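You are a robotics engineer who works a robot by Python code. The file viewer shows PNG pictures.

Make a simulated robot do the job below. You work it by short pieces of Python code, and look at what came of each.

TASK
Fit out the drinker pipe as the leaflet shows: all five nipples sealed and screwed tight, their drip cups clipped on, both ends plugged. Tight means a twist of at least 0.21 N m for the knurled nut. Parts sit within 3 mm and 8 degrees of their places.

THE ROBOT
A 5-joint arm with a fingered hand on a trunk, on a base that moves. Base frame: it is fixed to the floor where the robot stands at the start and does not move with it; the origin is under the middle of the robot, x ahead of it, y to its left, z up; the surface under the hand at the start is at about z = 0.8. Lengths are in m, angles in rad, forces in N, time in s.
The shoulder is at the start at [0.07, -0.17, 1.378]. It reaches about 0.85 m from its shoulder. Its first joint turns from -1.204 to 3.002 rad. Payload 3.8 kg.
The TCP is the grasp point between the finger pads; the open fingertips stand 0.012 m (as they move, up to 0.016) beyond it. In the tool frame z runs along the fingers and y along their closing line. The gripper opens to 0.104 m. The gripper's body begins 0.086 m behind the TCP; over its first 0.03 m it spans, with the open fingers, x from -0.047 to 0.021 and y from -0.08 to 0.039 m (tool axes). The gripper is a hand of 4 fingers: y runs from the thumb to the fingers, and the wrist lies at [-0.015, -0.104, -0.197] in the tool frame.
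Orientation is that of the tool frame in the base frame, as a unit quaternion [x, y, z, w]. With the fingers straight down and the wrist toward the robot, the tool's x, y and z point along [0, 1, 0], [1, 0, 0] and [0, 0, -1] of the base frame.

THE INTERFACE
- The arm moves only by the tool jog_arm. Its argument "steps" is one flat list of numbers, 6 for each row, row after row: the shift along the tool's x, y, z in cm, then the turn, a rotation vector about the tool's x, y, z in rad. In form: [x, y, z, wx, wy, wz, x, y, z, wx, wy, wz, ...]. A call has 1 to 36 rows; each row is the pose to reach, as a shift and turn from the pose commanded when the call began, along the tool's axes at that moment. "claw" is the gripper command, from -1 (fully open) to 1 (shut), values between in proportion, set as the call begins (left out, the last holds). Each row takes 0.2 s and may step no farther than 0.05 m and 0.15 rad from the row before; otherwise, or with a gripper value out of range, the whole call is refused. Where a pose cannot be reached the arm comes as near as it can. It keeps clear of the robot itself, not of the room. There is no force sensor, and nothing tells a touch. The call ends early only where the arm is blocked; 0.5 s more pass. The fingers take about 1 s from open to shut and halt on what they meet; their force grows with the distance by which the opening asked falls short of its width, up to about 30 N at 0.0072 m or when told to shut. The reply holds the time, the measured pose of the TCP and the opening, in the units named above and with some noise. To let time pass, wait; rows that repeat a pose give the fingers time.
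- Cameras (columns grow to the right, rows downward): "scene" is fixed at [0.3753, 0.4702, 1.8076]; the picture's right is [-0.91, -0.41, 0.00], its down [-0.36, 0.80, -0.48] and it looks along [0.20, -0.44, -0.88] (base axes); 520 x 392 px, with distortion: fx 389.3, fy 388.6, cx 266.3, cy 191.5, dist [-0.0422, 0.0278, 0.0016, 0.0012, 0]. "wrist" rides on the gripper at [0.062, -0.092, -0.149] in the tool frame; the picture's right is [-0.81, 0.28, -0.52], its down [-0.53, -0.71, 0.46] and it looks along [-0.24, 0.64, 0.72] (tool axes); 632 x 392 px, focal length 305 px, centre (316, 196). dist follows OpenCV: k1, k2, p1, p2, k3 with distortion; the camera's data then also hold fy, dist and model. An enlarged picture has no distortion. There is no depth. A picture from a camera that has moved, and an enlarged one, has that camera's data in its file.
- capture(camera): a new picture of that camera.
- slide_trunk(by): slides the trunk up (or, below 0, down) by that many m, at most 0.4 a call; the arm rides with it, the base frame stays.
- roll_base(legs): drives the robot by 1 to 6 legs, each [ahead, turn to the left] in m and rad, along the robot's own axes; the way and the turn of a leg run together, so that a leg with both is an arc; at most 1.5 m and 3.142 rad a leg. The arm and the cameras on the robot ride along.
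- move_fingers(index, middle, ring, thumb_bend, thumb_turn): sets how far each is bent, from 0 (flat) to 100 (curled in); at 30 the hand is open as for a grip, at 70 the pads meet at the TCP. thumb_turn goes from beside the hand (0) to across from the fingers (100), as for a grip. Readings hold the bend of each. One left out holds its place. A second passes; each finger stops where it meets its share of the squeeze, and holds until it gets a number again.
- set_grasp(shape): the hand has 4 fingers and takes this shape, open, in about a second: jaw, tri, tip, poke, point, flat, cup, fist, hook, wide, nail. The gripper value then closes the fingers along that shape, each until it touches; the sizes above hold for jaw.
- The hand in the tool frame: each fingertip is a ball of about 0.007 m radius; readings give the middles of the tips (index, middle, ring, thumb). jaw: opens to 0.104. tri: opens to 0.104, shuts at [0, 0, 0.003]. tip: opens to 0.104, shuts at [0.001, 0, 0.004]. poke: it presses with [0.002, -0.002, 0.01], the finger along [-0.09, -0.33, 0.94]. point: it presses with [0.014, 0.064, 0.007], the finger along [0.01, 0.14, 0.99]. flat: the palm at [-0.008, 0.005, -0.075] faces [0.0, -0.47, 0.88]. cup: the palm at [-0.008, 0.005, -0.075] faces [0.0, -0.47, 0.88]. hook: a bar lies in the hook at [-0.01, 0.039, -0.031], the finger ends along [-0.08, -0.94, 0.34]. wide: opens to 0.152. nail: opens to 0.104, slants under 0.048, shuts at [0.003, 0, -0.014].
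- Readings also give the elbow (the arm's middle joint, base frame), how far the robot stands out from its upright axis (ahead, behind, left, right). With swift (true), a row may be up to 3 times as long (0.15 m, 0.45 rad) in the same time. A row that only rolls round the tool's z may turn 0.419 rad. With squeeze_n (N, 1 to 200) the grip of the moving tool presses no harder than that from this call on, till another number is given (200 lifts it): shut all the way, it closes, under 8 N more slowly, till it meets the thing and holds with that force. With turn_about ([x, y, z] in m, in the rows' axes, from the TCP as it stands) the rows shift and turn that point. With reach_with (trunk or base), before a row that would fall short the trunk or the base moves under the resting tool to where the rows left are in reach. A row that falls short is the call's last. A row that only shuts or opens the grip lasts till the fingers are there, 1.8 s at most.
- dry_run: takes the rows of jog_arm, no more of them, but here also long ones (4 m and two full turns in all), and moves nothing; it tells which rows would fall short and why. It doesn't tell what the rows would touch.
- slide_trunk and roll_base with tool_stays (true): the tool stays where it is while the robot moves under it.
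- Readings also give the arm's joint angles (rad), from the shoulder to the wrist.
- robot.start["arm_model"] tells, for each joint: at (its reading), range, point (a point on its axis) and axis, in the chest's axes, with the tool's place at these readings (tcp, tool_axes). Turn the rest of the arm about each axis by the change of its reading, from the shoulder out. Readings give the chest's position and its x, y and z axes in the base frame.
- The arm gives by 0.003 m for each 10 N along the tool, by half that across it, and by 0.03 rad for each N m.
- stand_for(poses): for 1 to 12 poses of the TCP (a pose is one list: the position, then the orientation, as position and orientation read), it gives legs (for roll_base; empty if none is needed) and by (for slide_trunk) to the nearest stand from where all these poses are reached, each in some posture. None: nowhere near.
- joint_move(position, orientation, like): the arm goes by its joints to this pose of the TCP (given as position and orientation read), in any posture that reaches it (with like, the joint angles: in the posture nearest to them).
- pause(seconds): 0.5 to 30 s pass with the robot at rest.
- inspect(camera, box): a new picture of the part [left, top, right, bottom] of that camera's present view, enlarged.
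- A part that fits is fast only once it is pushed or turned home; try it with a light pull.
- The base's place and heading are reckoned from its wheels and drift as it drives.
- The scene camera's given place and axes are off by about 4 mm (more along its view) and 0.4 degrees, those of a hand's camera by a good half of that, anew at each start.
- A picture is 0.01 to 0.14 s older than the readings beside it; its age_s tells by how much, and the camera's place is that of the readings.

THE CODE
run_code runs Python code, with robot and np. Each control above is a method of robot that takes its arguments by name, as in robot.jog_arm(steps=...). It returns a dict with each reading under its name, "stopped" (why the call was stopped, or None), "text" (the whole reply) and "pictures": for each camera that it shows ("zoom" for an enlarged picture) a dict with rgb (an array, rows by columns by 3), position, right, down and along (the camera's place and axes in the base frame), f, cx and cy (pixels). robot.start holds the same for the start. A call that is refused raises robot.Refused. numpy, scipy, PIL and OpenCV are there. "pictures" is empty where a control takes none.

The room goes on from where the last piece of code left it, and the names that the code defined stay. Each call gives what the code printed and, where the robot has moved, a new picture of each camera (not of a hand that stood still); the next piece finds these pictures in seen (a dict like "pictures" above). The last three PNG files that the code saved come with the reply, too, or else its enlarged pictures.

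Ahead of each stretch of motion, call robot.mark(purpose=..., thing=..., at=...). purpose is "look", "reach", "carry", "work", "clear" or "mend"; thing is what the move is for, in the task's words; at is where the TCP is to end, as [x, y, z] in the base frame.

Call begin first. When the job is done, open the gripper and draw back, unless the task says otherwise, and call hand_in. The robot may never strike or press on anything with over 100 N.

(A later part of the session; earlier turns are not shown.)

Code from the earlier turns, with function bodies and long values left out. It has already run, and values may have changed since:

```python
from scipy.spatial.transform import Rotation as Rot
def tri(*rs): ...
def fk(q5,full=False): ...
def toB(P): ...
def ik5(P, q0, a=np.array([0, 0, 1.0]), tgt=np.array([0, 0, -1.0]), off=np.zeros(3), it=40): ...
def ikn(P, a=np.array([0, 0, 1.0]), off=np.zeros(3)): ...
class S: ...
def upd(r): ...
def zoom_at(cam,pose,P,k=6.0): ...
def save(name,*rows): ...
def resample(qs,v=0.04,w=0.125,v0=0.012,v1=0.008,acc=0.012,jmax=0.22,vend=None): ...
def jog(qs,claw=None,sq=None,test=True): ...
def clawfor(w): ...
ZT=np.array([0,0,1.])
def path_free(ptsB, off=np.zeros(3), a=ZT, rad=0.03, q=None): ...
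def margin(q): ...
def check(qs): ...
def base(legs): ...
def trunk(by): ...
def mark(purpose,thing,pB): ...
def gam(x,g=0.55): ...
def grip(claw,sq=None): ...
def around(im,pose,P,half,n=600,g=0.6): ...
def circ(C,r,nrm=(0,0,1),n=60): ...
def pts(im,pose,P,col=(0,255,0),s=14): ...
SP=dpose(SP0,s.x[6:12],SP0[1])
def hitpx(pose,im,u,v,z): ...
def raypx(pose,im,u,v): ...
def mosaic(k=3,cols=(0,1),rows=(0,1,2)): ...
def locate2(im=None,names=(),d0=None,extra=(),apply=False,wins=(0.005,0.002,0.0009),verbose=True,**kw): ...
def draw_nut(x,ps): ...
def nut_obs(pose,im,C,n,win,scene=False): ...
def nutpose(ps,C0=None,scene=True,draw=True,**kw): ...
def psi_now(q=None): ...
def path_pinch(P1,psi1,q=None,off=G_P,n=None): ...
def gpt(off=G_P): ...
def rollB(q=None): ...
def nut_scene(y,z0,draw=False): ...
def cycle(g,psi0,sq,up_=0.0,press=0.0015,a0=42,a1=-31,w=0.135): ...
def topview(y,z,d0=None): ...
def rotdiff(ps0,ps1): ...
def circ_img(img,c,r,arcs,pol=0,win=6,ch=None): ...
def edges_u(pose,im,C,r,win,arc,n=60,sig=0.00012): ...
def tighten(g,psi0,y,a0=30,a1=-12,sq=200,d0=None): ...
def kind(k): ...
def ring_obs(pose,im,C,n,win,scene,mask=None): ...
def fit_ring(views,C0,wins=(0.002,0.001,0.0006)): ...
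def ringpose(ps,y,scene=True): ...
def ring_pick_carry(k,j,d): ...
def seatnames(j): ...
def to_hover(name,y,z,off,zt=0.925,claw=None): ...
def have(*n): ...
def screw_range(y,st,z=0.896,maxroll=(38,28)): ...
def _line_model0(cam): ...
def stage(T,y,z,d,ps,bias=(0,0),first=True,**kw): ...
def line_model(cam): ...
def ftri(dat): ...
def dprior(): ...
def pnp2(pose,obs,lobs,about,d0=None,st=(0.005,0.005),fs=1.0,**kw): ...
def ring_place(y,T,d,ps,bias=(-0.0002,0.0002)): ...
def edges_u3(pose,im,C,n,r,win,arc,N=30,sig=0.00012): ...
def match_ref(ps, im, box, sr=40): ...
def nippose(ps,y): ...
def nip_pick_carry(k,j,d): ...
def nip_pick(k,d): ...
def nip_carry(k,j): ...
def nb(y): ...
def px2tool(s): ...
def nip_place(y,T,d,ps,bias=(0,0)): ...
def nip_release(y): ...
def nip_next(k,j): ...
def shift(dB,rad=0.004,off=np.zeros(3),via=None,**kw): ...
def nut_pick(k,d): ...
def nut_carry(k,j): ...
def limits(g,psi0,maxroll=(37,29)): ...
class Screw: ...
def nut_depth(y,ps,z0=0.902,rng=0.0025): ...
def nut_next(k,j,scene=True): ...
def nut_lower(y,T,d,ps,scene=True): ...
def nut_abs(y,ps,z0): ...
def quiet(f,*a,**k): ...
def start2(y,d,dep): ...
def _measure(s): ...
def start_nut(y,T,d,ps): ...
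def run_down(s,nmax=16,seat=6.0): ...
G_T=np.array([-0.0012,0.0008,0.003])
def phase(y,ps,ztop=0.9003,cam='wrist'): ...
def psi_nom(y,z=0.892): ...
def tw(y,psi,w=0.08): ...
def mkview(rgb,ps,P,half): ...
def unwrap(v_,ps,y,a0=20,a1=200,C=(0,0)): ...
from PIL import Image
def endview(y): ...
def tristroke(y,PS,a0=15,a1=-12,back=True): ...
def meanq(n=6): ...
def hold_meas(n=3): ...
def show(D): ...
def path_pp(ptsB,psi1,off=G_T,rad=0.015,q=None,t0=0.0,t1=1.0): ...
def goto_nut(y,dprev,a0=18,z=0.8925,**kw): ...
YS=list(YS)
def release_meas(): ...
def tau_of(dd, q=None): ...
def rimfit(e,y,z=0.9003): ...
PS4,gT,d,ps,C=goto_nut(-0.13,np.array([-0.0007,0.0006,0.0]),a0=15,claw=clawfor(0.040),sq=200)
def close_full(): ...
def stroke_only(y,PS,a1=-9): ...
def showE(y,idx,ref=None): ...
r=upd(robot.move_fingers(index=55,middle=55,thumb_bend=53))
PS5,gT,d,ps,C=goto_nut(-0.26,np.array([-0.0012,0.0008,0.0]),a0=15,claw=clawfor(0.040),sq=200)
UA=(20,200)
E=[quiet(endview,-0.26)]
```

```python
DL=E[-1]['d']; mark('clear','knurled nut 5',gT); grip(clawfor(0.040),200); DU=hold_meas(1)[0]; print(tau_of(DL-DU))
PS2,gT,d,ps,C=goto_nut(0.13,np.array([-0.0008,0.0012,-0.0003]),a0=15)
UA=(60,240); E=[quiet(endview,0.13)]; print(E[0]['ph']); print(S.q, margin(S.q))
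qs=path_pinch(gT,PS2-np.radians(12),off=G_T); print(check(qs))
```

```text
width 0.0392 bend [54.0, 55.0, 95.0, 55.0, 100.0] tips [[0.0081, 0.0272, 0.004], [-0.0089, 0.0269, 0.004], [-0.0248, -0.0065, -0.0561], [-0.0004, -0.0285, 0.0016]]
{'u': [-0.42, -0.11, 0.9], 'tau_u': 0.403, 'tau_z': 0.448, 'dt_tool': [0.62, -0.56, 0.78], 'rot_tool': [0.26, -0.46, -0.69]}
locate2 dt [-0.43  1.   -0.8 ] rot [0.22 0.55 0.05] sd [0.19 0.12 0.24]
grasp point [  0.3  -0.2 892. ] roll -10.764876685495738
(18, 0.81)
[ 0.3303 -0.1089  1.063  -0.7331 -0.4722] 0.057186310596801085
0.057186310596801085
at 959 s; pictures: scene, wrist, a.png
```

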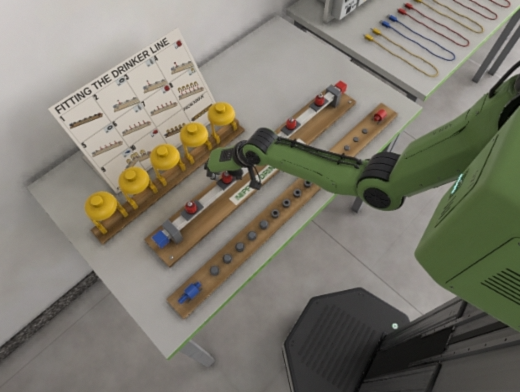

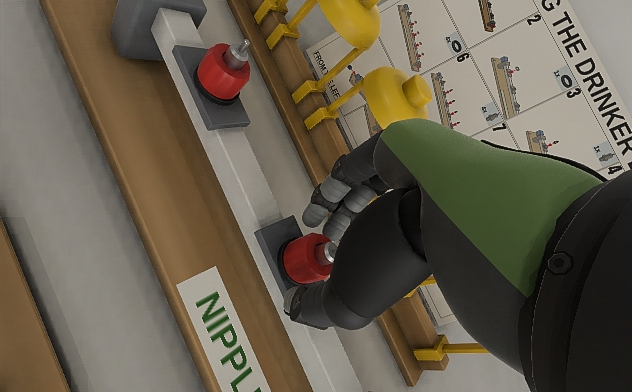

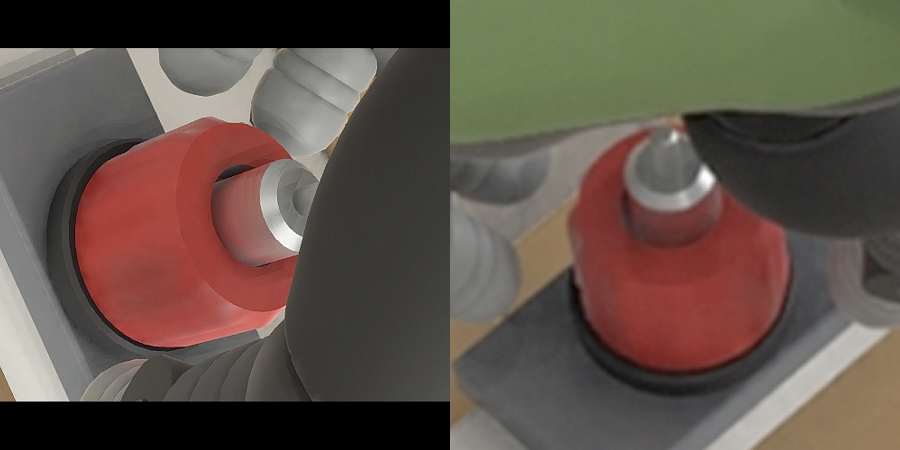

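```python
def close_full():
    r=upd(robot.jog_arm(steps=[0,0,0,0,0,0]*4,claw=1.0,squeeze_n=200)); print('shut',r['bend'],r['fingertips']); return r
mark('work','knurled nut 2',(0,0.13,0.8925))
close_full(); stroke_only(0.13,PS2,-11); E.append(endview(0.13)); print(tau_of(E[-1]['d']-d))
showE(0.13,[0,1])
```

```text
shut [64.0, 63.0, 100.0, 63.0, 100.0] [[0.0101, 0.0161, 0.0041], [-0.0094, 0.0168, 0.0043], [-0.0249, -0.0059, -0.0643], [-0.0003, -0.016, 0.0032]]
locate2 dt [-0.93  0.06 -1.33] rot [-0.11  0.03  0.3 ] sd [0.15 0.16 0.2 ]
phase (16, 0.8) tips [[0.0117, 0.015, 0.0047], [-0.0057, 0.0171, 0.0043], [-0.0266, -0.0035, -0.0655], [-0.0054, -0.0156, 0.0015]]
{'u': [-0.56, -0.1, 0.82], 'tau_u': 0.257, 'tau_z': 0.313, 'dt_tool': [-0.92, -0.63, 0.41], 'rot_tool': [-0.43, -0.4, -0.31]}
[[-0.71, -0.22], [-0.62, -0.11]]
at 963 s; pictures: scene, wrist, a.png, b.png
```

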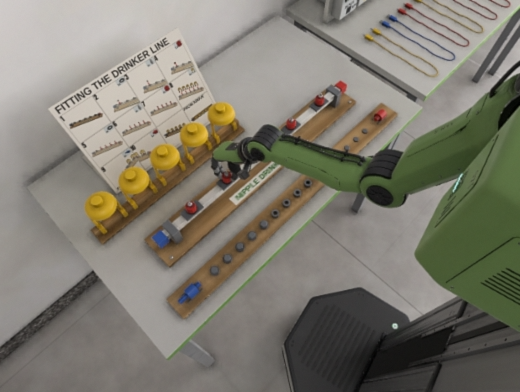

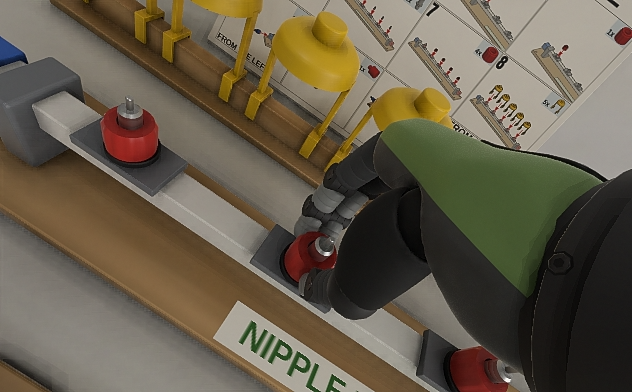

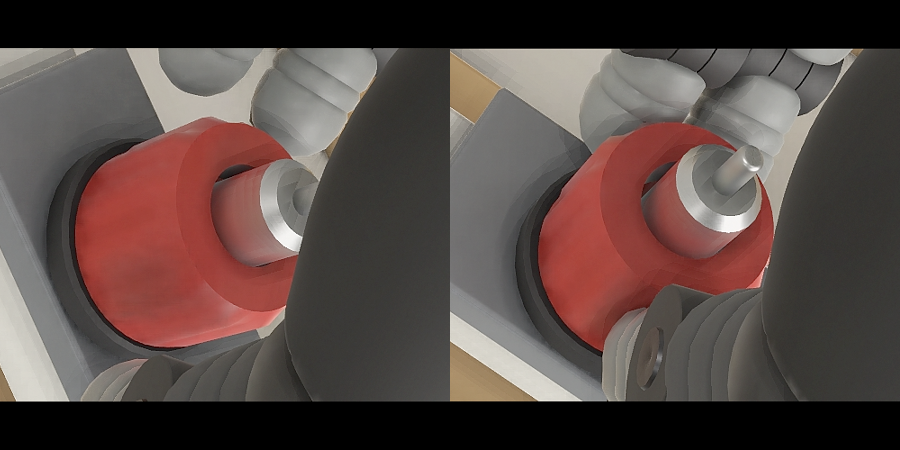

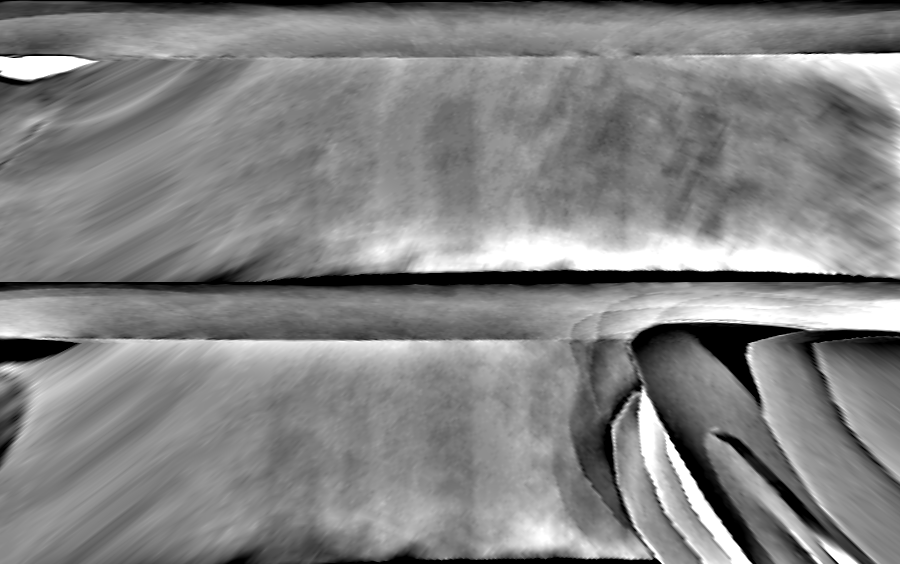

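```python
stroke_only(0.13,PS2,-19); print(rollB()); E.append(endview(0.13)); print(tau_of(E[-1]['d']-d))
showE(0.13,[1,2])
```

```text
13.079906384564824
locate2 dt [-0.38 -4.39 -1.46] rot [-0.32  0.21  0.3 ] sd [0.16 0.13 0.26]
phase (15, 0.76) tips [[0.0027, 0.0159, 0.0038], [-0.0078, 0.0157, 0.0032], [-0.0266, -0.0035, -0.0655], [-0.0018, -0.0152, 0.0019]]
{'u': [-0.59, -0.1, 0.8], 'tau_u': 0.319, 'tau_z': 0.396, 'dt_tool': [-5.4, 0.02, -0.57], 'rot_tool': [-0.27, -0.55, -0.31]}
[[-0.62, -0.11], [-0.56, -0.18]]
at 964 s; pictures: scene, wrist, a.png, b.png
```

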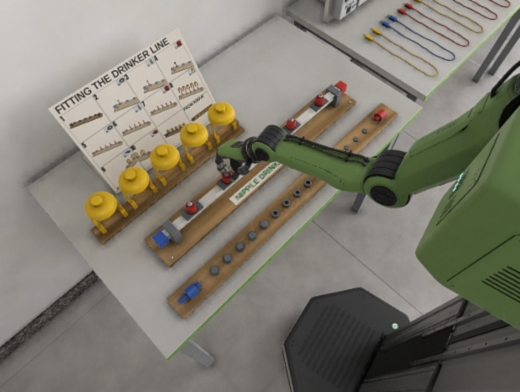

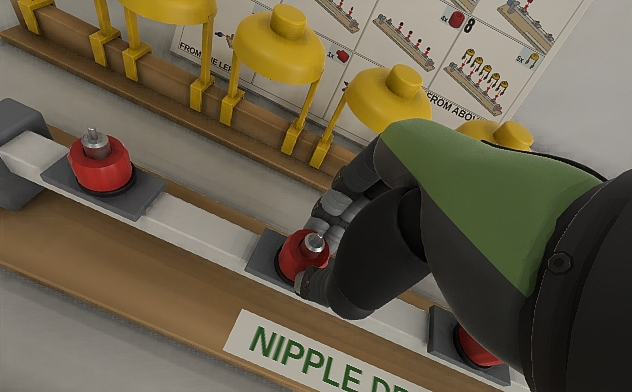

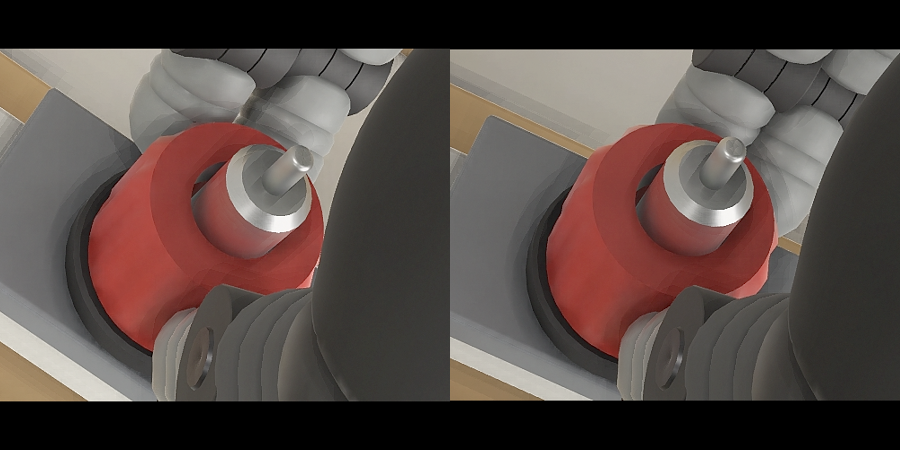

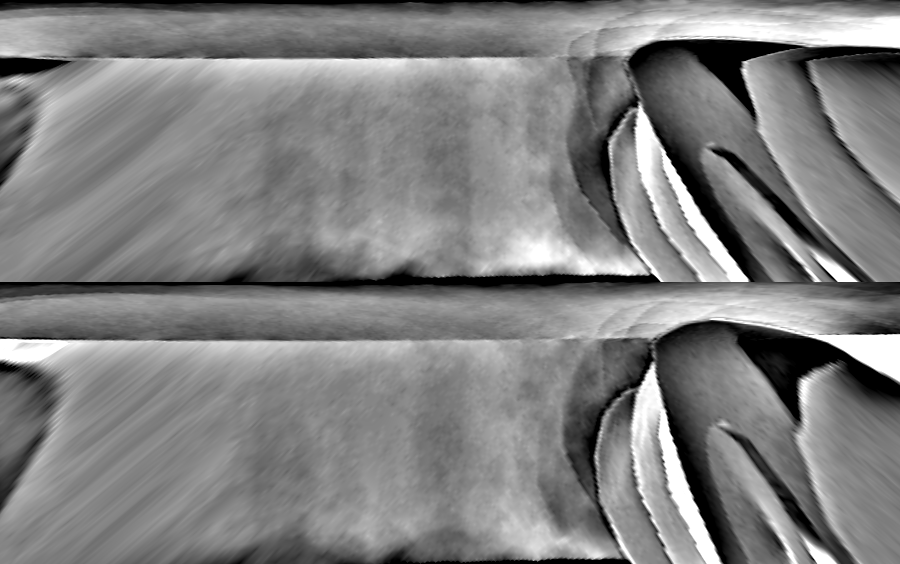

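```python
DL=E[-1]['d']; DL1=E[1]['d']; mark('clear','knurled nut 2',gT); grip(clawfor(0.042),200); DU=hold_meas(1)[0]; print(tau_of(DL-DU),tau_of(DL1-DU))
d,ps=locate2(wins=(0.004,0.0015,0.0009),d0=dprior(),verbose=False)
psA=ps; imA=mosaic()
za=zoom_at('wrist',ps,(0.15,0.218,0.895),k=1.8); print(za['rgb'].shape); zs_=zoom_at('scene',SP,(0.15,0.27,0.9),k=3.5)
Image.fromarray(za['rgb']).save('a.png'); Image.fromarray(zs_['rgb']).save('b.png')
```

```text
width 0.0436 bend [54.0, 54.0, 95.0, 52.0, 100.0] tips [[0.0085, 0.0279, 0.0039], [-0.008, 0.0277, 0.0024], [-0.0249, -0.007, -0.0546], [0.0003, -0.0288, 0.003]]
{'u': [-0.59, -0.1, 0.8], 'tau_u': 0.327, 'tau_z': 0.406, 'dt_tool': [-3.93, 0.92, -0.13], 'rot_tool': [-0.06, -0.46, -0.37]} {'u': [-0.59, -0.1, 0.8], 'tau_u': 0.267, 'tau_z': 0.332, 'dt_tool': [0.44, 0.39, 0.74], 'rot_tool': [-0.23, -0.25, -0.42]}
locate2 dt [-1.32 -0.52 -0.7 ] rot [ 0.13  0.36 -0.05] sd [0.16 0.13 0.25]
(392, 632, 3)
at 966 s; pictures: scene, wrist, a.png, b.png
```

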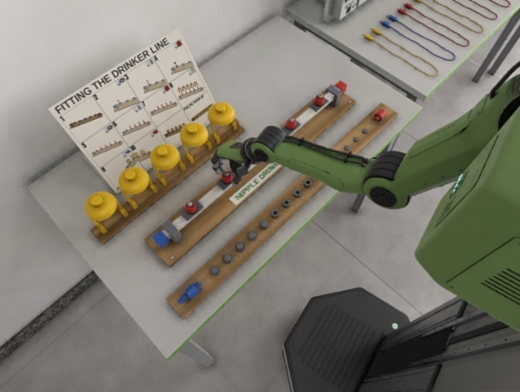

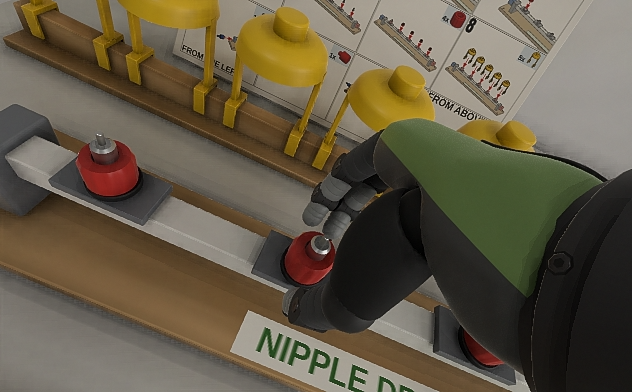

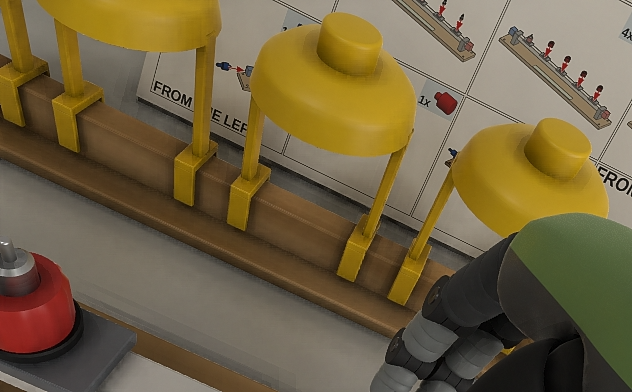

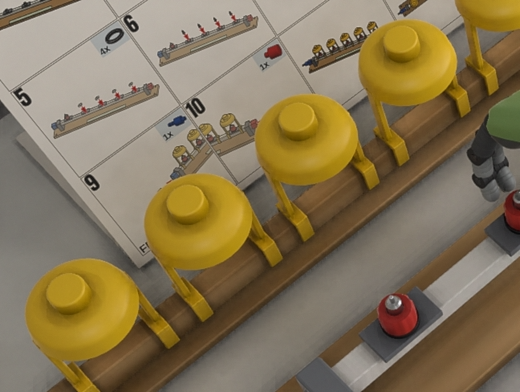

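```python
def ticks(v_,step=50):
    im=v_['rgb'].copy(); H,Wd=im.shape[:2]
    for x in range(0,Wd,step):
        for y in range(0,H,step): im[y,x]=(255,0,255); im[max(y-1,0):y+2,x]=(255,0,255); im[y,max(x-1,0):x+2]=(255,0,255)
    return im
A1=around(imA,psA,(0.15,0.218,0.895),0.075,900,0.8)
zk=zoom_at('wrist',psA,(0.15,0.218,0.95),k=5); zc1=zoom_at('wrist',psA,(0.15,0.256,0.84),k=6); zc2=zoom_at('wrist',psA,(0.15,0.18,0.84),k=6)
S1=zoom_at('scene',SP,(0.15,0.218,0.90),k=6); S1b=around(S1,SP,(0.15,0.218,0.90),0.075,900,0.8)
Image.fromarray(ticks(A1)).save('a.png'); Image.fromarray(ticks(S1b)).save('b.png'); save('c.png',[ticks(zk),ticks(zc1)],[ticks(zc2)])
```

```text
at 966 s; pictures: a.png, b.png, c.png
```

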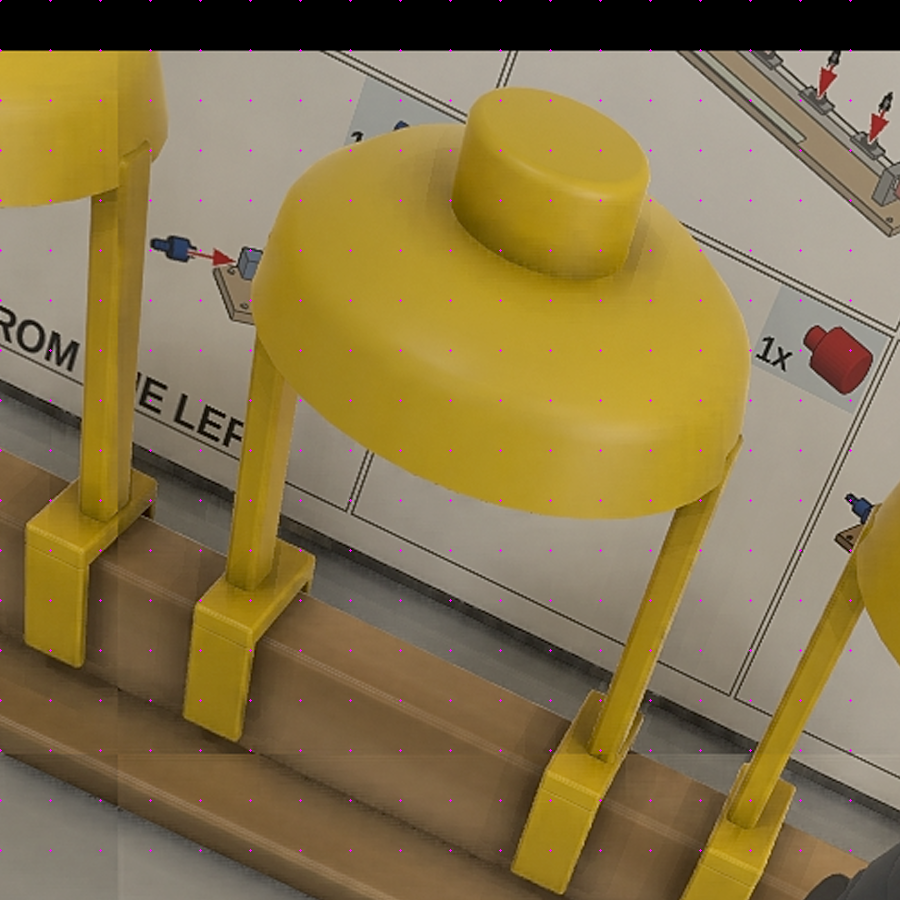

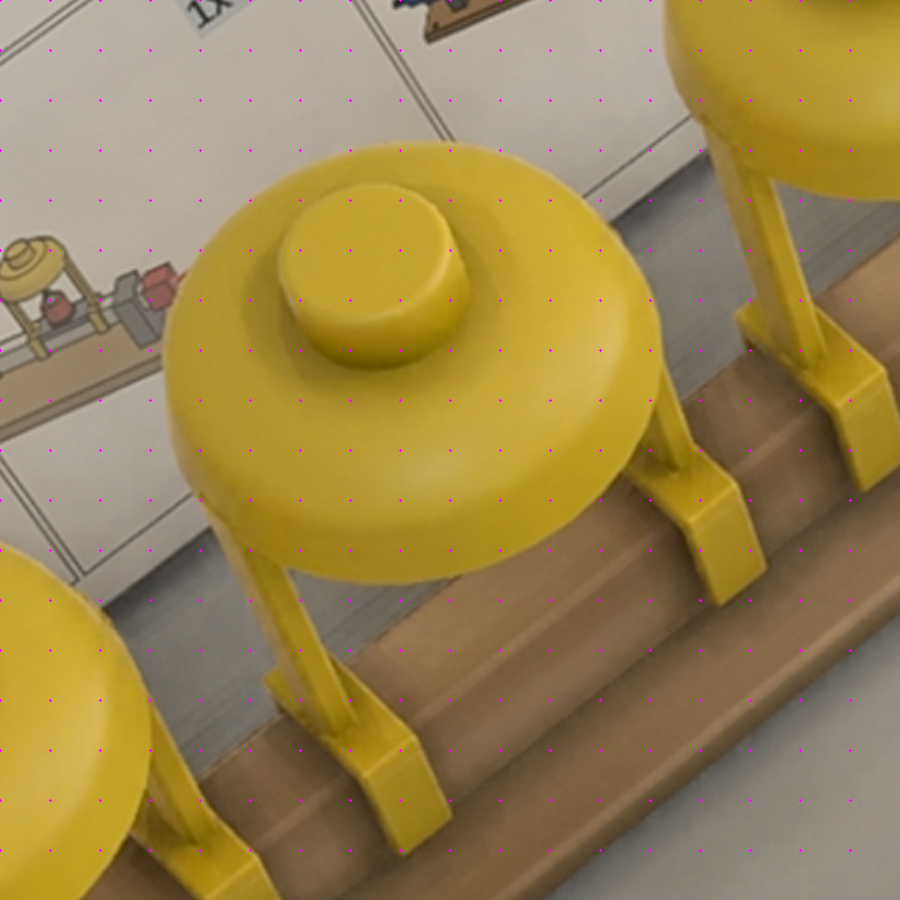

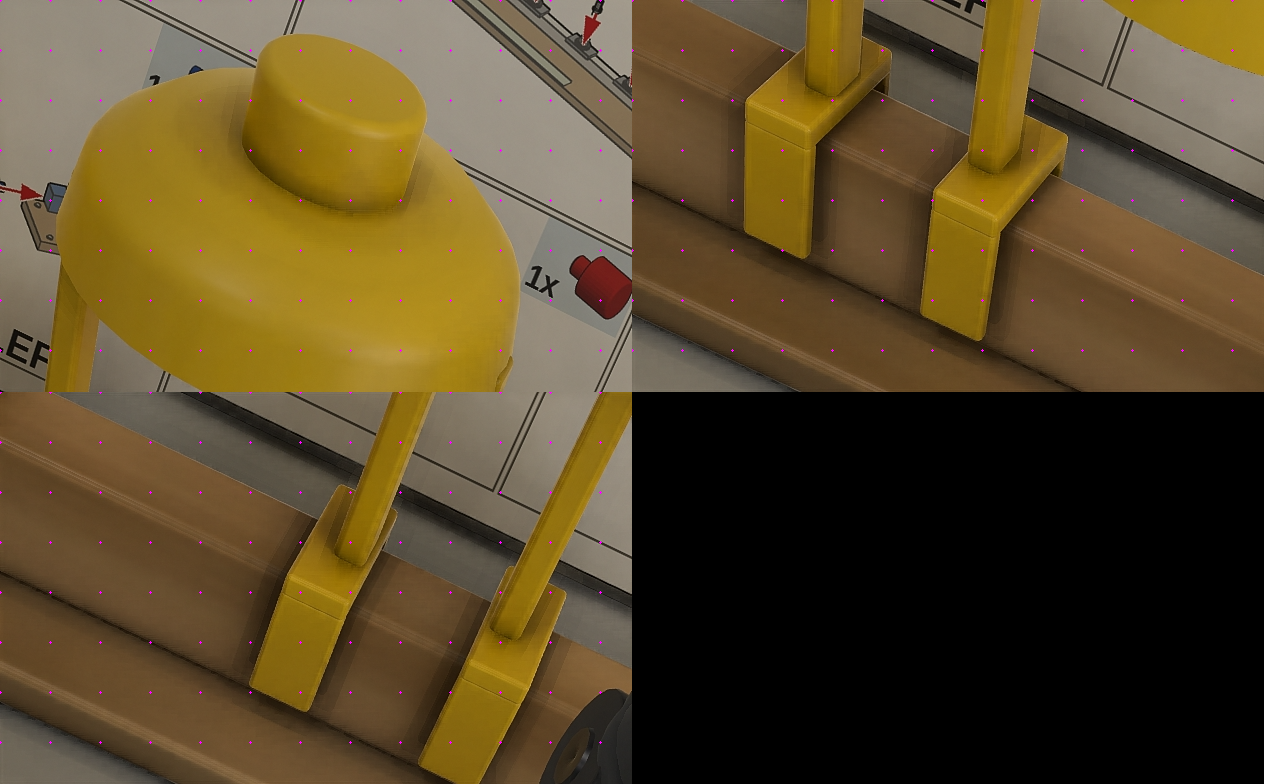

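```python
prs={'L ftl':((192,607),(360,778)),'L ftr':((250,630),(415,738)),'L fbl':((184,716),(404,857)),'L fbr':((240,741),(454,817)),
'R ftl':((545,768),(685,526)),'R ftr':((603,797),(738,484)),'R fbl':((511,870),(718,607)),'R fbr':((564,896),(767,567)),'knob':((557,137),(365,252))}
T_={}
for k,(a,b) in prs.items():
    P,e=tri(raypx(psA,A1,*a),raypx(SP,S1b,*b)); T_[k]=P; print(k,np.round(P*1e3,1),e)
zt=np.mean([T_[k][2] for k in ('L ftl','L ftr','R ftl','R ftr')])
for k,(im_,p_,uv) in {'L btr':(A1,psA,(314,556)),'R btl':(A1,psA,(594,689)),'R btr':(A1,psA,(645,715)),'L btl':(S1b,SP,(263,680))}.items(): print(k,np.round(hitpx(p_,im_,*uv,zt)*1e3,1))
print(psA[1],SP[1])
```

```text
L ftl [145.8 257.2 843.3] [0.0003, 0.0003]
L ftr [145.  245.5 844.5] [0.0001, 0.0001]
L fbl [144.8 256.3 816.6] [0.0002, 0.0002]
L fbr [145.7 244.8 815.8] [0.0004, 0.0004]
R ftl [145.2 185.2 844.7] [0.0003, 0.0003]
R ftr [145.5 173.  844.1] [0.0002, 0.0002]
R fbl [145.1 184.7 816.4] [0.0, 0.0]
R fbr [146.  172.9 815.3] [0.0, 0.0]
knob [159.3 215.3 944.8] [0.0005, 0.0005]
L btr [173.4 245.5 844.2]
R btl [173.8 184.6 844.2]
R btr [173.3 173.1 844.2]
L btl [173.1 256.7 844.2]
[-0.0921  0.1555  1.0553] [-0.458   0.4422  1.8125]
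at 966 s; pictures: none, as the robot has not moved
```

```python
print('start stand',toB((0,0,0)))
def solve_rel(x,y,z,off=G_T):
    q,e,yaw=ikn(np.array([x,y,z]),off=off)
    return (q,np.degrees(yaw)) if e<1e-5 and margin(q)>0.02 else (None,None)
for z in (-0.52,-0.42,-0.32,-0.22):
    print('z',z); 
    for y in (-0.05,-0.1,-0.184,-0.3,-0.4,-0.5,-0.6,-0.7):
        print('  y %.2f'%y,' '.join(('%6.1f'%v if v is not None else '     -') for v in [solve_rel(x,y,z)[1] for x in np.arange(0.2,0.81,0.06)]))
print(np.arange(0.2,0.81,0.06))
```

```text
start stand [-0.6493 -0.1237  0.    ]
z -0.52
  y -0.05      -      -      -      -      -      -      -   15.2   13.4      -      -
  y -0.10      -      -      -      -    9.3    9.2    8.7    8.0    7.1      -      -
  y -0.18   -0.3   -2.6   -3.9   -4.6   -4.8   -4.7   -4.5   -4.1   -3.7      -      -
  y -0.30    8.8  -11.1  -20.6  -24.2  -24.9  -24.2  -22.7  -20.8  -18.4      -      -
  y -0.40      -    0.9  -42.7  -46.8  -45.4  -42.3  -38.6  -34.5      -      -      -
  y -0.50  -68.7      -      -  -87.3  -70.7  -60.9  -52.9  -43.9      -      -      -
  y -0.60      -      -      - -131.2  -90.6  -73.0      -      -      -      -      -
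  y -0.70      -      - -129.7 -104.7      -      -      -      -      -      -      -
z -0.42
  y -0.05      -      -      -      -      -      -      -      -   15.2   12.6      -
  y -0.10      -      -      -      -      -   11.3   10.3    9.2    8.1    6.8      -
  y -0.18      -      -   -5.8   -6.3   -6.2   -5.8   -5.3   -4.8   -4.2   -3.6      -
  y -0.30      -      -  -33.0  -34.3  -32.6  -30.0  -27.0  -24.0  -20.9  -17.2      -
  y -0.40      -      -      -  -71.4  -60.8  -52.6  -45.8  -39.7  -33.7      -      -
  y -0.50      -      -      -      -  -95.0  -75.0  -62.3  -52.1      -      -      -
  y -0.60      -      -      -      - -114.3  -87.9  -70.6      -      -      -      -
  y -0.70      - -173.8 -155.6 -129.2 -103.0  -78.7      -      -      -      -      -
z -0.32
  y -0.05      -      -      -      -      -      -      -   19.3   16.5   13.6      -
  y -0.10      -      -      -      -      -      -   11.8   10.2    8.8    7.3      -
  y -0.18      -      -      -      -   -7.7   -6.9   -6.1   -5.3   -4.6   -3.8      -
  y -0.30      -      -      -      -  -40.7  -35.6  -30.9  -26.6  -22.6  -18.7      -
  y -0.40      -      -      -      -      -  -61.2  -51.5  -43.4  -36.3  -28.6      -
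  y -0.50      -      -      -      -      -  -84.2  -68.4  -56.3  -45.2      -      -
  y -0.60      -      -      -      -      -  -95.2  -76.3  -60.3      -      -      -
  y -0.70      -  168.5 -167.9 -137.9 -111.1  -88.8      -      -      -      -      -
z -0.22
  y -0.05      -      -      -      -      -      -      -   20.0   16.7   13.5      -
  y -0.10      -      -      -      -      -      -      -   10.6    8.9    7.3      -
  y -0.18      -      -      -      -      -      -      -   -5.6   -4.7   -3.8   -2.7
  y -0.30      -      -      -      -      -      -      -  -27.5  -22.9  -18.6      -
  y -0.40      -      -      -      -      -      -  -53.1  -44.2  -36.3  -28.4      -
  y -0.50      -      -      -      -      -      -  -68.8  -56.2  -44.7      -      -
  y -0.60      -      -      -      -      -  -93.3  -75.3  -59.5      -      -      -
  y -0.70      -      -      -      - -108.1  -87.3  -66.0      -      -      -      -
[0.2  0.26 0.32 0.38 0.44 0.5  0.56 0.62 0.68 0.74 0.8 ]
at 966 s; pictures: none, as the robot has not moved
```

```python
import time as _t
from scipy.interpolate import RegularGridInterpolator as RGI
gx=np.arange(0.26,0.82,0.02); gy=np.arange(-0.66,-0.01,0.02); gz=np.arange(-0.58,-0.17,0.05)
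t0=_t.time(); TAB=np.full((len(gx),len(gy),len(gz),4),np.nan)
j0=int(np.argmin(abs(gy+0.18)))
for k,z in enumerate(gz):
    for i,x in enumerate(gx):
        q0,e,yaw=ikn(np.array([x,gy[j0],z]),off=G_T)
        if e>1e-5: continue
        for rng in (range(j0,len(gy)),range(j0-1,-1,-1)):
            q=q0.copy(); yl=yaw
            for j in rng:
                q2,e,yw=ik5(np.array([x,gy[j],z]),q,off=G_T,it=15)
                if e>1e-5 or np.abs(q2-q).max()>0.5: break
                q=q2; TAB[i,j,k]=[np.degrees(yw),margin(q),q[2],fk(q,True)[2][2][2]]
print(_t.time()-t0,np.isfinite(TAB[...,0]).mean())
FT=RGI((gx,gy,gz),TAB,bounds_error=False,fill_value=np.nan)
def look_tab(P,cx,cy,h,zc):
    h=np.asarray(h,float); dx,dy=P[0]-cx,P[1]-cy
    X=np.stack([np.cos(h)*dx+np.sin(h)*dy,-np.sin(h)*dx+np.cos(h)*dy,P[2]-zc+0*h],-1); o=FT(X); o[...,0]+=np.degrees(h); return o,X
YC=[0.423,0.319,0.215,0.111,0.007]; XC=0.1593; ZK=0.9395; ZP=0.9695
def stands_for(pk,pl,cx,cy,zc,hs=np.radians(np.arange(-40,110,1.))):
    a,Xa=look_tab((XC,pk,ZK),cx,cy,hs,zc); a2,_=look_tab((XC,pk,ZK+0.08),cx,cy,hs,zc); b,Xb=look_tab((0,pl,ZP),cx,cy,hs,zc); b2,_=look_tab((0,pl,ZP+0.05),cx,cy,hs,zc)
    ok=np.ones(len(hs),bool)
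    for o in (a,a2,b,b2): ok&=(o[:,1]>0.05)&(o[:,2]>0.4)
    df=a[:,0]-b[:,0]; out=[]
    for i in range(len(hs)-1):
        if ok[i] and ok[i+1] and df[i]*df[i+1]<=0: out.append((round(np.degrees(hs[i])),round(a[i,0]),np.round(Xa[i,:2],2).tolist(),np.round(Xb[i,:2],2).tolist()))
    return out
for name,prs_ in (('A',list(zip(YC,YS))),('B',[(0.215,0.26),(0.111,0.13),(0.007,0.0)])):
    for pk,pl in prs_:
        res=[(round(cx,2),round(cy,2),round(zc,2),s_) for cx in (-0.6,-0.55,-0.5,-0.45) for cy in np.arange(-0.7,0.55,0.05) for zc in (1.28,1.38,1.46) for s_ in stands_for(pk,pl,cx,cy,zc)]
        print(name,pk,pl,len(res)); 
        for r_ in res[:0]: print('   ',r_)
        for cx in (-0.6,-0.55,-0.5,-0.45): print('    cx',cx,[(float(r_[1]),r_[2],r_[3][0]) for r_ in res if r_[0]==cx][:14])
```

```text
23.472076177597046 0.714045214045214
A 0.423 0.26 8
    cx -0.6 []
    cx -0.55 []
    cx -0.5 []
    cx -0.45 [(-0.05, 1.38, 66), (0.0, 1.38, 55), (0.05, 1.46, 52), (0.1, 1.46, 53), (0.15, 1.46, 51), (0.2, 1.46, 49), (0.25, 1.46, 46), (0.3, 1.46, 42)]
A 0.319 0.13 5
    cx -0.6 []
    cx -0.55 []
    cx -0.5 []
    cx -0.45 [(-0.1, 1.46, 62), (-0.05, 1.46, 60), (0.0, 1.46, 57), (0.05, 1.46, 53), (0.1, 1.46, 50)]
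A 0.215 0 5
    cx -0.6 []
    cx -0.55 []
    cx -0.5 []
    cx -0.45 [(-0.25, 1.46, 75), (-0.2, 1.46, 67), (-0.15, 1.46, 62), (-0.1, 1.46, 58), (-0.05, 1.46, 53)]
A 0.111 -0.13 3
    cx -0.6 []
    cx -0.55 []
    cx -0.5 []
    cx -0.45 [(-0.35, 1.46, 75), (-0.3, 1.46, 67), (-0.25, 1.46, 62)]
A 0.007 -0.26 1
    cx -0.6 []
    cx -0.55 []
    cx -0.5 []
    cx -0.45 [(-0.4, 1.46, 66)]
B 0.215 0.26 8
    cx -0.6 [(0.4, 1.38, 26), (0.4, 1.46, 32), (0.45, 1.28, 8)]
    cx -0.55 [(0.45, 1.38, 21), (0.5, 1.28, -1), (0.5, 1.38, 3), (0.5, 1.46, 16)]
    cx -0.5 [(0.5, 1.38, 14)]
    cx -0.45 []
B 0.111 0.13 17
    cx -0.6 [(0.2, 1.38, 33), (0.2, 1.46, 40), (0.25, 1.28, 14), (0.25, 1.38, 19), (0.25, 1.46, 29), (0.3, 1.28, 3)]
    cx -0.55 [(0.3, 1.38, 12), (0.3, 1.46, 30), (0.35, 1.28, -7), (0.4, 1.28, -15)]
    cx -0.5 [(0.35, 1.38, -9), (0.35, 1.46, -10), (0.35, 1.46, 1), (0.4, 1.28, -19)]
    cx -0.45 [(0.35, 1.38, 5), (0.35, 1.46, -4), (0.4, 1.46, 7)]
B 0.007 0.0 17
    cx -0.6 [(-0.25, 1.38, 67), (-0.05, 1.38, 46), (-0.05, 1.46, 53), (0.0, 1.38, 37), (0.0, 1.46, 46), (0.05, 1.28, 19), (0.05, 1.38, 24), (0.05, 1.46, 36), (0.1, 1.28, 8)]
    cx -0.55 [(0.1, 1.38, 18), (0.15, 1.28, -2), (0.15, 1.38, -3)]
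    cx -0.5 [(0.15, 1.46, 9)]
    cx -0.45 [(0.15, 1.38, 9), (0.15, 1.46, 4), (0.2, 1.46, 10), (0.25, 1.46, 17)]
at 966 s; pictures: none, as the robot has not moved
```

```python
import itertools
HS=np.radians(np.arange(-45,100,1.))
def curves(cx,cy,zc):
    def cv(P,lift):
        a,X=look_tab(P,cx,cy,HS,zc); b,_=look_tab((P[0],P[1],P[2]+lift),cx,cy,HS,zc)
        ok=(a[:,1]>0.06)&(b[:,1]>0.04)&(a[:,2]>0.5)&(b[:,2]>0.45)&(X[:,1]>-0.52)
        return np.where(ok,a[:,0],np.nan)
    return [cv((XC,y,ZK),0.08) for y in YC],[cv((0,y,ZP),0.05) for y in YS]
def plan(cx,cy,zc,h0=28,perms=None):
    PK,PL=curves(cx,cy,zc); hd=np.degrees(HS); opt={}
    for i in range(5):
        for j in range(5):
            L=[]
            ok=np.isfinite(PL[j])
            if ok.sum()<2: continue
            for a in np.where(np.isfinite(PK[i]))[0]:
                df=np.abs(PL[j]-PK[i][a]); b=np.nanargmin(df)
                if df[b]<0.8: L.append((hd[a],hd[b],PK[i][a]))
            if L: opt[i,j]=np.array(L)
    best=None
    for perm in (perms or itertools.permutations(range(5))):
        if not all((i,j) in opt for j,i in enumerate(perm)): continue
        for order in ([4,3,2,1,0],[0,1,2,3,4]):
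            cost=np.array([0.]); hp=np.array([h0]); back=[]
            for j in order:
                o=opt[perm[j],j]; c=cost[None]+np.abs(o[:,0][:,None]-hp[None]); k=c.argmin(1); cost=c.min(1)+np.abs(o[:,0]-o[:,1]); hp=o[:,1]; back.append((j,o,k))
            k=cost.argmin(); tot=cost[k]
            if best is None or tot<best[0]:
                seq=[]
                for j,o,kk in back[::-1]: seq.append((YC[perm[j]],YS[j],*np.round(o[k]).astype(int).tolist())); k=kk[k]
                best=(tot,seq[::-1])
    return best
import warnings; warnings.filterwarnings('ignore')
R_=[]
for cx in (-0.596,-0.56,-0.53,-0.5):
    for cy in (0.0,0.06,0.11,0.15,0.2,0.26):
        for zc in (1.3,1.36,1.42,1.479):
            b=plan(cx,cy,zc); a=plan(cx,cy,zc,perms=[(0,1,2,3,4)])
            if b: R_.append((b[0],cx,cy,zc,b[1],a))
R_.sort(key=lambda r_:r_[0])
for r_ in R_[:12]: print(r_[:5])
print()
for r_ in sorted([r_ for r_ in R_ if r_[5]],key=lambda r_:r_[5][0])[:8]: print(r_[1:4],r_[5])
```

```text
(np.float64(173.99999999999997), -0.5, 0.0, 1.42, [(0.423, 0.26, 73, 68, 21), (0.319, 0.13, 68, 59, 10), (0.215, 0, 64, 48, -6), (0.111, -0.13, 58, 31, -21), (0.007, -0.26, 49, 10, -30)])
(np.float64(189.0), -0.5, 0.06, 1.42, [(0.423, 0.26, 62, 57, 25), (0.319, 0.13, 62, 51, 8), (0.215, 0, 61, 42, -16), (0.111, -0.13, 53, 22, -27), (0.007, -0.26, 44, 3, -36)])
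(np.float64(189.99999999999997), -0.5, 0.0, 1.36, [(0.423, 0.26, 52, 48, 39), (0.215, 0.13, 48, 49, 15), (0.319, 0, 71, 39, -3), (0.111, -0.13, 54, 24, -19), (0.007, -0.26, 35, -16, -7)])
(np.float64(191.0), -0.5, 0.06, 1.479, [(0.423, 0.26, 71, 71, 19), (0.319, 0.13, 61, 58, 15), (0.215, 0, 59, 43, 0), (0.007, -0.13, 44, 28, -22), (0.111, -0.26, 54, -21, -15)])
(np.float64(197.0), -0.5, 0.11, 1.479, [(0.423, 0.26, 61, 59, 23), (0.319, 0.13, 58, 50, 11), (0.215, 0, 57, 37, -7), (0.007, -0.13, 42, 23, -33), (0.111, -0.26, 50, -25, -20)])
(np.float64(201.0), -0.5, 0.11, 1.42, [(0.423, 0.26, 60, 54, 20), (0.319, 0.13, 63, 51, -5), (0.215, 0, 56, 33, -17), (0.007, -0.13, 39, 19, -38), (0.111, -0.26, 49, -9, -33)])
(np.float64(202.0), -0.5, 0.06, 1.36, [(0.423, 0.26, 40, 36, 41), (0.215, 0.13, 41, 40, 13), (0.319, 0, 67, 32, -10), (0.111, -0.13, 49, 15, -25), (0.007, -0.26, 39, -4, -31)])
(np.float64(203.0), -0.53, 0.0, 1.36, [(0.423, 0.26, 59, 51, 32), (0.319, 0.13, 64, 50, 9), (0.215, 0, 60, 38, -6), (0.007, -0.13, 43, 25, -23), (0.111, -0.26, 56, 5, -27)])
(np.float64(206.0), -0.53, 0.06, 1.42, [(0.423, 0.26, 68, 60, 16), (0.319, 0.13, 63, 49, 4), (0.215, 0, 60, 38, -15), (0.111, -0.13, 53, 22, -28), (0.007, -0.26, 44, 4, -35)])
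(np.float64(207.0), -0.53, 0.0, 1.3, [(0.423, 0.26, 52, 45, 37), (0.319, 0.13, 45, 31, 30), (0.111, 0, 31, 20, 14), (0.007, -0.13, 30, 9, -4), (0.215, -0.26, 63, -3, -20)])
(np.float64(209.0), -0.5, 0.15, 1.42, [(0.423, 0.26, 64, 58, 8), (0.319, 0.13, 61, 47, -11), (0.215, 0, 54, 29, -25), (0.007, -0.13, 37, 16, -46), (0.111, -0.26, 45, -15, -34)])
(np.float64(212.0), -0.53, 0.06, 1.36, [(0.423, 0.26, 46, 38, 35), (0.319, 0.13, 61, 45, 2), (0.215, 0, 57, 33, -15), (0.111, -0.13, 50, 18, -29), (0.007, -0.26, 29, -22, -12)])

(-0.5, 0.0, 1.42) (np.float64(173.99999999999997), [(0.423, 0.26, 73, 68, 21), (0.319, 0.13, 68, 59, 10), (0.215, 0, 64, 48, -6), (0.111, -0.13, 58, 31, -21), (0.007, -0.26, 49, 10, -30)])
(-0.5, 0.06, 1.42) (np.float64(189.0), [(0.423, 0.26, 62, 57, 25), (0.319, 0.13, 62, 51, 8), (0.215, 0, 61, 42, -16), (0.111, -0.13, 53, 22, -27), (0.007, -0.26, 44, 3, -36)])
(-0.5, 0.0, 1.36) (np.float64(191.99999999999997), [(0.423, 0.26, 52, 48, 39), (0.319, 0.13, 62, 50, 14), (0.215, 0, 60, 39, -4), (0.111, -0.13, 54, 24, -19), (0.007, -0.26, 35, -16, -7)])
(-0.5, 0.06, 1.479) (np.float64(196.0), [(0.423, 0.26, 71, 71, 19), (0.319, 0.13, 61, 58, 15), (0.215, 0, 59, 43, 0), (0.111, -0.13, 54, 19, -15), (0.007, -0.26, 45, -6, -24)])
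(-0.5, 0.11, 1.42) (np.float64(202.0), [(0.423, 0.26, 60, 54, 20), (0.319, 0.13, 63, 51, -5), (0.215, 0, 56, 33, -17), (0.111, -0.13, 49, 16, -33), (0.007, -0.26, 39, -4, -38)])
(-0.5, 0.11, 1.479) (np.float64(204.0), [(0.423, 0.26, 61, 59, 23), (0.319, 0.13, 58, 50, 11), (0.215, 0, 57, 37, -7), (0.111, -0.13, 50, 10, -20), (0.007, -0.26, 42, -6, -33)])
(-0.53, 0.0, 1.36) (np.float64(204.0), [(0.423, 0.26, 59, 51, 32), (0.319, 0.13, 64, 50, 9), (0.215, 0, 60, 38, -6), (0.111, -0.13, 55, 25, -24), (0.007, -0.26, 34, -16, -7)])
(-0.5, 0.06, 1.36) (np.float64(206.0), [(0.423, 0.26, 40, 36, 41), (0.319, 0.13, 61, 47, 4), (0.215, 0, 55, 31, -8), (0.111, -0.13, 49, 15, -25), (0.007, -0.26, 39, -4, -31)])
at 966 s; pictures: none, as the robot has not moved
```

```python
print(S.CB[1],np.degrees(np.arctan2(S.CB[0][1,0],S.CB[0][0,0])))
for cx,cy,zc in [(-0.527,0.125,1.42),(-0.527,0.125,1.38),(-0.51,0.13,1.42),(-0.51,0.13,1.45)]:
    PK,PL=curves(cx,cy,zc); hd=np.degrees(HS); print(cx,cy,zc)
    for i in range(5):
        f=lambda c:' '.join('%d:%d'%(h,v) for h,v in zip(hd[::5].round(),c[::5]) if np.isfinite(v))
        print('  pick',YC[i],f(PK[i]),'| place',f(PL[i]))
    o,X=look_tab((0,0.26,0.8925),cx,cy,HS[::5],zc); print('  nut1',[(int(round(h)),int(v[0]),round(v[1],2)) for h,v in zip(hd[::5],o) if np.isfinite(v[0]) and v[1]>0.03])
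```

```text
[-0.5935  0.1108  1.4799] 10.879945414593658
-0.527 0.125 1.42
  pick 0.423 50:25 55:21 60:15 65:8 | place 30:31 35:28 40:24 45:20 50:16 55:10 60:1
  pick 0.319 30:27 35:24 40:20 45:15 50:10 55:4 60:-4 | place 15:19 20:16 25:12 30:9 35:5 40:0 45:-6
  pick 0.215 15:23 20:20 25:17 30:13 35:9 40:4 45:-1 50:-8 55:-20 | place 0:5 5:2 10:-1 15:-5 20:-9 25:-14 30:-21
  pick 0.111 10:13 15:9 20:6 25:2 30:-2 35:-7 40:-14 45:-25 | place -15:-7 -10:-10 -5:-14 0:-18 5:-23 10:-28 15:-35 20:-47
  pick 0.007 0:5 5:1 10:-1 15:-5 20:-9 25:-14 30:-21 35:-30 | place -30:-17 -25:-20 -20:-24 -15:-28 -10:-32 -5:-37 0:-43 5:-52 10:-64
  nut1 [(25, 33, np.float64(0.06)), (30, 31, np.float64(0.14)), (35, 29, np.float64(0.23)), (40, 26, np.float64(0.33)), (45, 24, np.float64(0.43)), (50, 22, np.float64(0.53)), (55, 20, np.float64(0.62)), (60, 17, np.float64(0.67)), (65, 13, np.float64(0.65))]
-0.527 0.125 1.38
  pick 0.423 40:32 45:28 50:24 55:19 60:12 65:5 | place 30:31 35:27 40:23 45:18 50:12 55:4
  pick 0.319 20:33 25:30 30:27 35:23 40:19 45:14 50:8 55:0 60:-9 | place 15:19 20:15 25:11 30:7 35:1 40:-5
  pick 0.215 10:26 15:24 20:20 25:17 30:12 35:8 40:2 45:-4 50:-13 55:-28 | place 0:6 5:1 10:-2 15:-6 20:-12 25:-19
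  pick 0.111 5:16 10:13 15:9 20:5 25:1 30:-4 35:-10 40:-19 45:-32 | place -15:-6 -10:-10 -5:-15 0:-19 5:-25 10:-32 15:-41
  pick 0.007 -5:8 0:5 5:1 10:-2 15:-6 20:-11 25:-17 30:-25 35:-36 | place -30:-16 -25:-20 -20:-24 -15:-28 -10:-33 -5:-39 0:-47 5:-56 10:-72
  nut1 [(25, 34, np.float64(0.05)), (30, 31, np.float64(0.14)), (35, 28, np.float64(0.24)), (40, 25, np.float64(0.34)), (45, 22, np.float64(0.45)), (50, 19, np.float64(0.56)), (55, 15, np.float64(0.56)), (60, 9, np.float64(0.55)), (65, 0, np.float64(0.52))]
-0.51 0.13 1.42
  pick 0.423 50:26 55:21 60:15 65:8 | place 30:32 35:29 40:25 45:22 50:17 55:12 60:5
  pick 0.319 25:30 30:27 35:24 40:20 45:16 50:11 55:4 60:-4 | place 15:19 20:16 25:13 30:9 35:6 40:1 45:-4
  pick 0.215 10:26 15:23 20:20 25:17 30:13 35:9 40:4 45:0 50:-8 55:-21 | place 0:4 5:1 10:-1 15:-5 20:-9 25:-14 30:-21
  pick 0.111 5:15 10:12 15:9 20:6 25:2 30:-2 35:-8 40:-15 45:-26 | place -15:-8 -10:-12 -5:-15 0:-19 5:-24 10:-29 15:-37 20:-49
  pick 0.007 -5:7 0:4 5:1 10:-2 15:-6 20:-10 25:-15 30:-22 35:-32 | place -30:-18 -25:-22 -20:-25 -15:-29 -10:-34 -5:-39 0:-46 5:-55 10:-70
  nut1 [(25, 34, np.float64(0.05)), (30, 32, np.float64(0.13)), (35, 30, np.float64(0.22)), (40, 28, np.float64(0.32)), (45, 26, np.float64(0.42)), (50, 24, np.float64(0.52)), (55, 22, np.float64(0.62)), (60, 20, np.float64(0.63)), (65, 19, np.float64(0.61))]
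-0.51 0.13 1.45
  pick 0.423 50:27 55:22 60:18 65:11 | place 30:32 35:29 40:26 45:23 50:20 55:17 60:12
  pick 0.319 25:30 30:27 35:24 40:21 45:17 50:13 55:7 60:0 | place 15:19 20:16 25:13 30:11 35:8 40:5 45:2 50:-2
  pick 0.215 10:25 15:23 20:20 25:17 30:14 35:10 40:6 45:1 50:-5 55:-15 | place 0:4 5:1 10:-1 15:-4 20:-7 25:-10 30:-14 35:-21
  pick 0.111 5:15 10:12 15:9 20:6 25:3 30:0 35:-5 40:-11 45:-20 | place -15:-8 -10:-12 -5:-15 0:-18 5:-22 10:-26 15:-32 20:-41
  pick 0.007 -5:6 0:4 5:1 10:-1 15:-5 20:-9 25:-13 30:-19 35:-27 | place -30:-19 -25:-22 -20:-25 -15:-29 -10:-33 -5:-37 0:-43 5:-51 10:-63
  nut1 [(25, 33, np.float64(0.05)), (30, 31, np.float64(0.13)), (35, 30, np.float64(0.22)), (40, 28, np.float64(0.31)), (45, 27, np.float64(0.4)), (50, 26, np.float64(0.5)), (55, 25, np.float64(0.59)), (60, 24, np.float64(0.65)), (65, 24, np.float64(0.67)), (70, 28, np.float64(0.57))]
at 966 s; pictures: none, as the robot has not moved
```

```python
sc=seen['scene']; imS=robot.inspect(camera='scene',box=[260,100,520,392])['pictures']['zoom']
v_=dict(imS); v_['rgb']=gam(imS['rgb'],0.6).copy()
c=S.CB[1]
for z,col in ((0.0,(255,0,0)),(0.15,(255,128,0)),(0.8,(0,255,255))): pts(v_,SP,circ((c[0],c[1],z),0.31,n=120),col,s=16)
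pts(v_,SP,circ((c[0],c[1],1.1),0.2,n=120),(255,0,255),s=16)
pts(v_,SP,np.array([[c[0],c[1],z] for z in np.arange(0,1.5,0.1)]),(0,255,0),s=24)
Image.fromarray(v_['rgb']).save('a.png')
for cx,cy,zc in [(-0.512,0.135,1.44)]:
    PK,PL=curves(cx,cy,zc); hd=np.degrees(HS); print(cx,cy,zc)
    for i in range(5):
        f=lambda c:' '.join('%d:%d'%(h,v) for h,v in zip(hd[::5].round(),c[::5]) if np.isfinite(v))
        print('  pick',YC[i],f(PK[i]),'| place',f(PL[i]))
```

```text
-0.512 0.135 1.44
  pick 0.423 40:32 45:29 50:25 55:21 60:16 65:9 | place 30:31 35:28 40:25 45:22 50:18 55:14 60:8
  pick 0.319 25:30 30:27 35:23 40:20 45:16 50:11 55:5 60:-2 | place 15:18 20:15 25:12 30:9 35:6 40:3 45:-1
  pick 0.215 10:25 15:22 20:20 25:16 30:13 35:9 40:5 45:0 50:-7 55:-19 | place 0:3 5:0 10:-2 15:-5 20:-9 25:-13 30:-18
  pick 0.111 0:17 5:14 10:12 15:9 20:5 25:1 30:-2 35:-7 40:-14 45:-24 | place -15:-9 -10:-12 -5:-16 0:-19 5:-24 10:-29 15:-35
  pick 0.007 -5:6 0:3 5:0 10:-2 15:-6 20:-10 25:-15 30:-21 35:-30 | place -30:-19 -25:-22 -20:-26 -15:-30 -10:-34 -5:-39 0:-45 5:-53 10:-67
at 966 s; pictures: a.png
```

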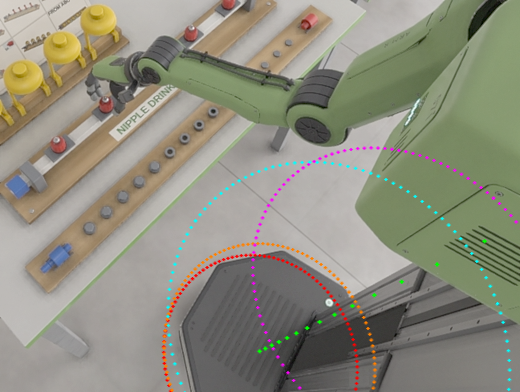

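```python
def heading(): return np.arctan2(S.CB[0][1,0],S.CB[0][0,0])
def Rz(h): return Rot.from_rotvec([0,0,h]).as_matrix()
def after_base(P,legs):
    # where, at the present stand, a point must be so that the legs bring it to P
    c=S.CB[1].copy(); h=heading(); h0=h; c0=c.copy()
    for a,t in legs:
        ch=a*(np.sinc(t/2/np.pi)); c=c+ch*np.array([np.cos(h+t/2),np.sin(h+t/2),0]); h+=t
    return c0+Rz(h0-h)@(np.asarray(P,float)-c),c,h
legs=[(0.087,np.radians(33)-heading())]
P,cn,hn=after_base((0,0.26,1.0),legs); print(P,cn,np.degrees(hn))
p0=gpt(G_T); S.a=ZT
qs=path_free([np.r_[p0[:2],0.97],P],off=G_T,rad=0.04); print(check(qs),len(resample(qs)))
mark('reach','knurled nut 1',(0,0.26,0.8925))
jog(resample(qs)); base(legs); trunk(-0.04); S.zc-=0.04
print(S.zs,S.hs,gpt(G_T))
S.zs,S.hs=0.002,0.01
d,ps=locate2(wins=(0.007,0.004,0.0015,0.0009),d0=dprior(),verbose=True)
im=mosaic(); v_=dict(im); v_['rgb']=im['rgb'].copy()
for y in YS[:3]: pts(v_,ps,circ((0,y,0.9003),0.01245),s=16)
Image.fromarray(v_['rgb'][:,:1264]).resize((948,882)).save('a.png')
```

```text
[-0.074   0.0258  1.    ] [-0.5133  0.1431  1.4799] 33.0
0.07814336828367681 7
stand [-0.5109  0.1444  1.4799] heading 0.5791113055705083
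0.0005 0.005 [0.0021 0.2629 0.96  ]
locate2 dt [-1.9   1.22  1.02] rot [0.15 0.12 0.07] sd [0.46 0.21 0.93]
    pipe_nb:-0.03(68) pipe_ft:0.05(29) pipe_ft:0.05(10) pl_ft:-0.03(6) pl_nb:0.03(27) pl_endt:0.05(7) pl_endt:0.01(8) {}
at 971 s; pictures: scene, wrist, a.png
```

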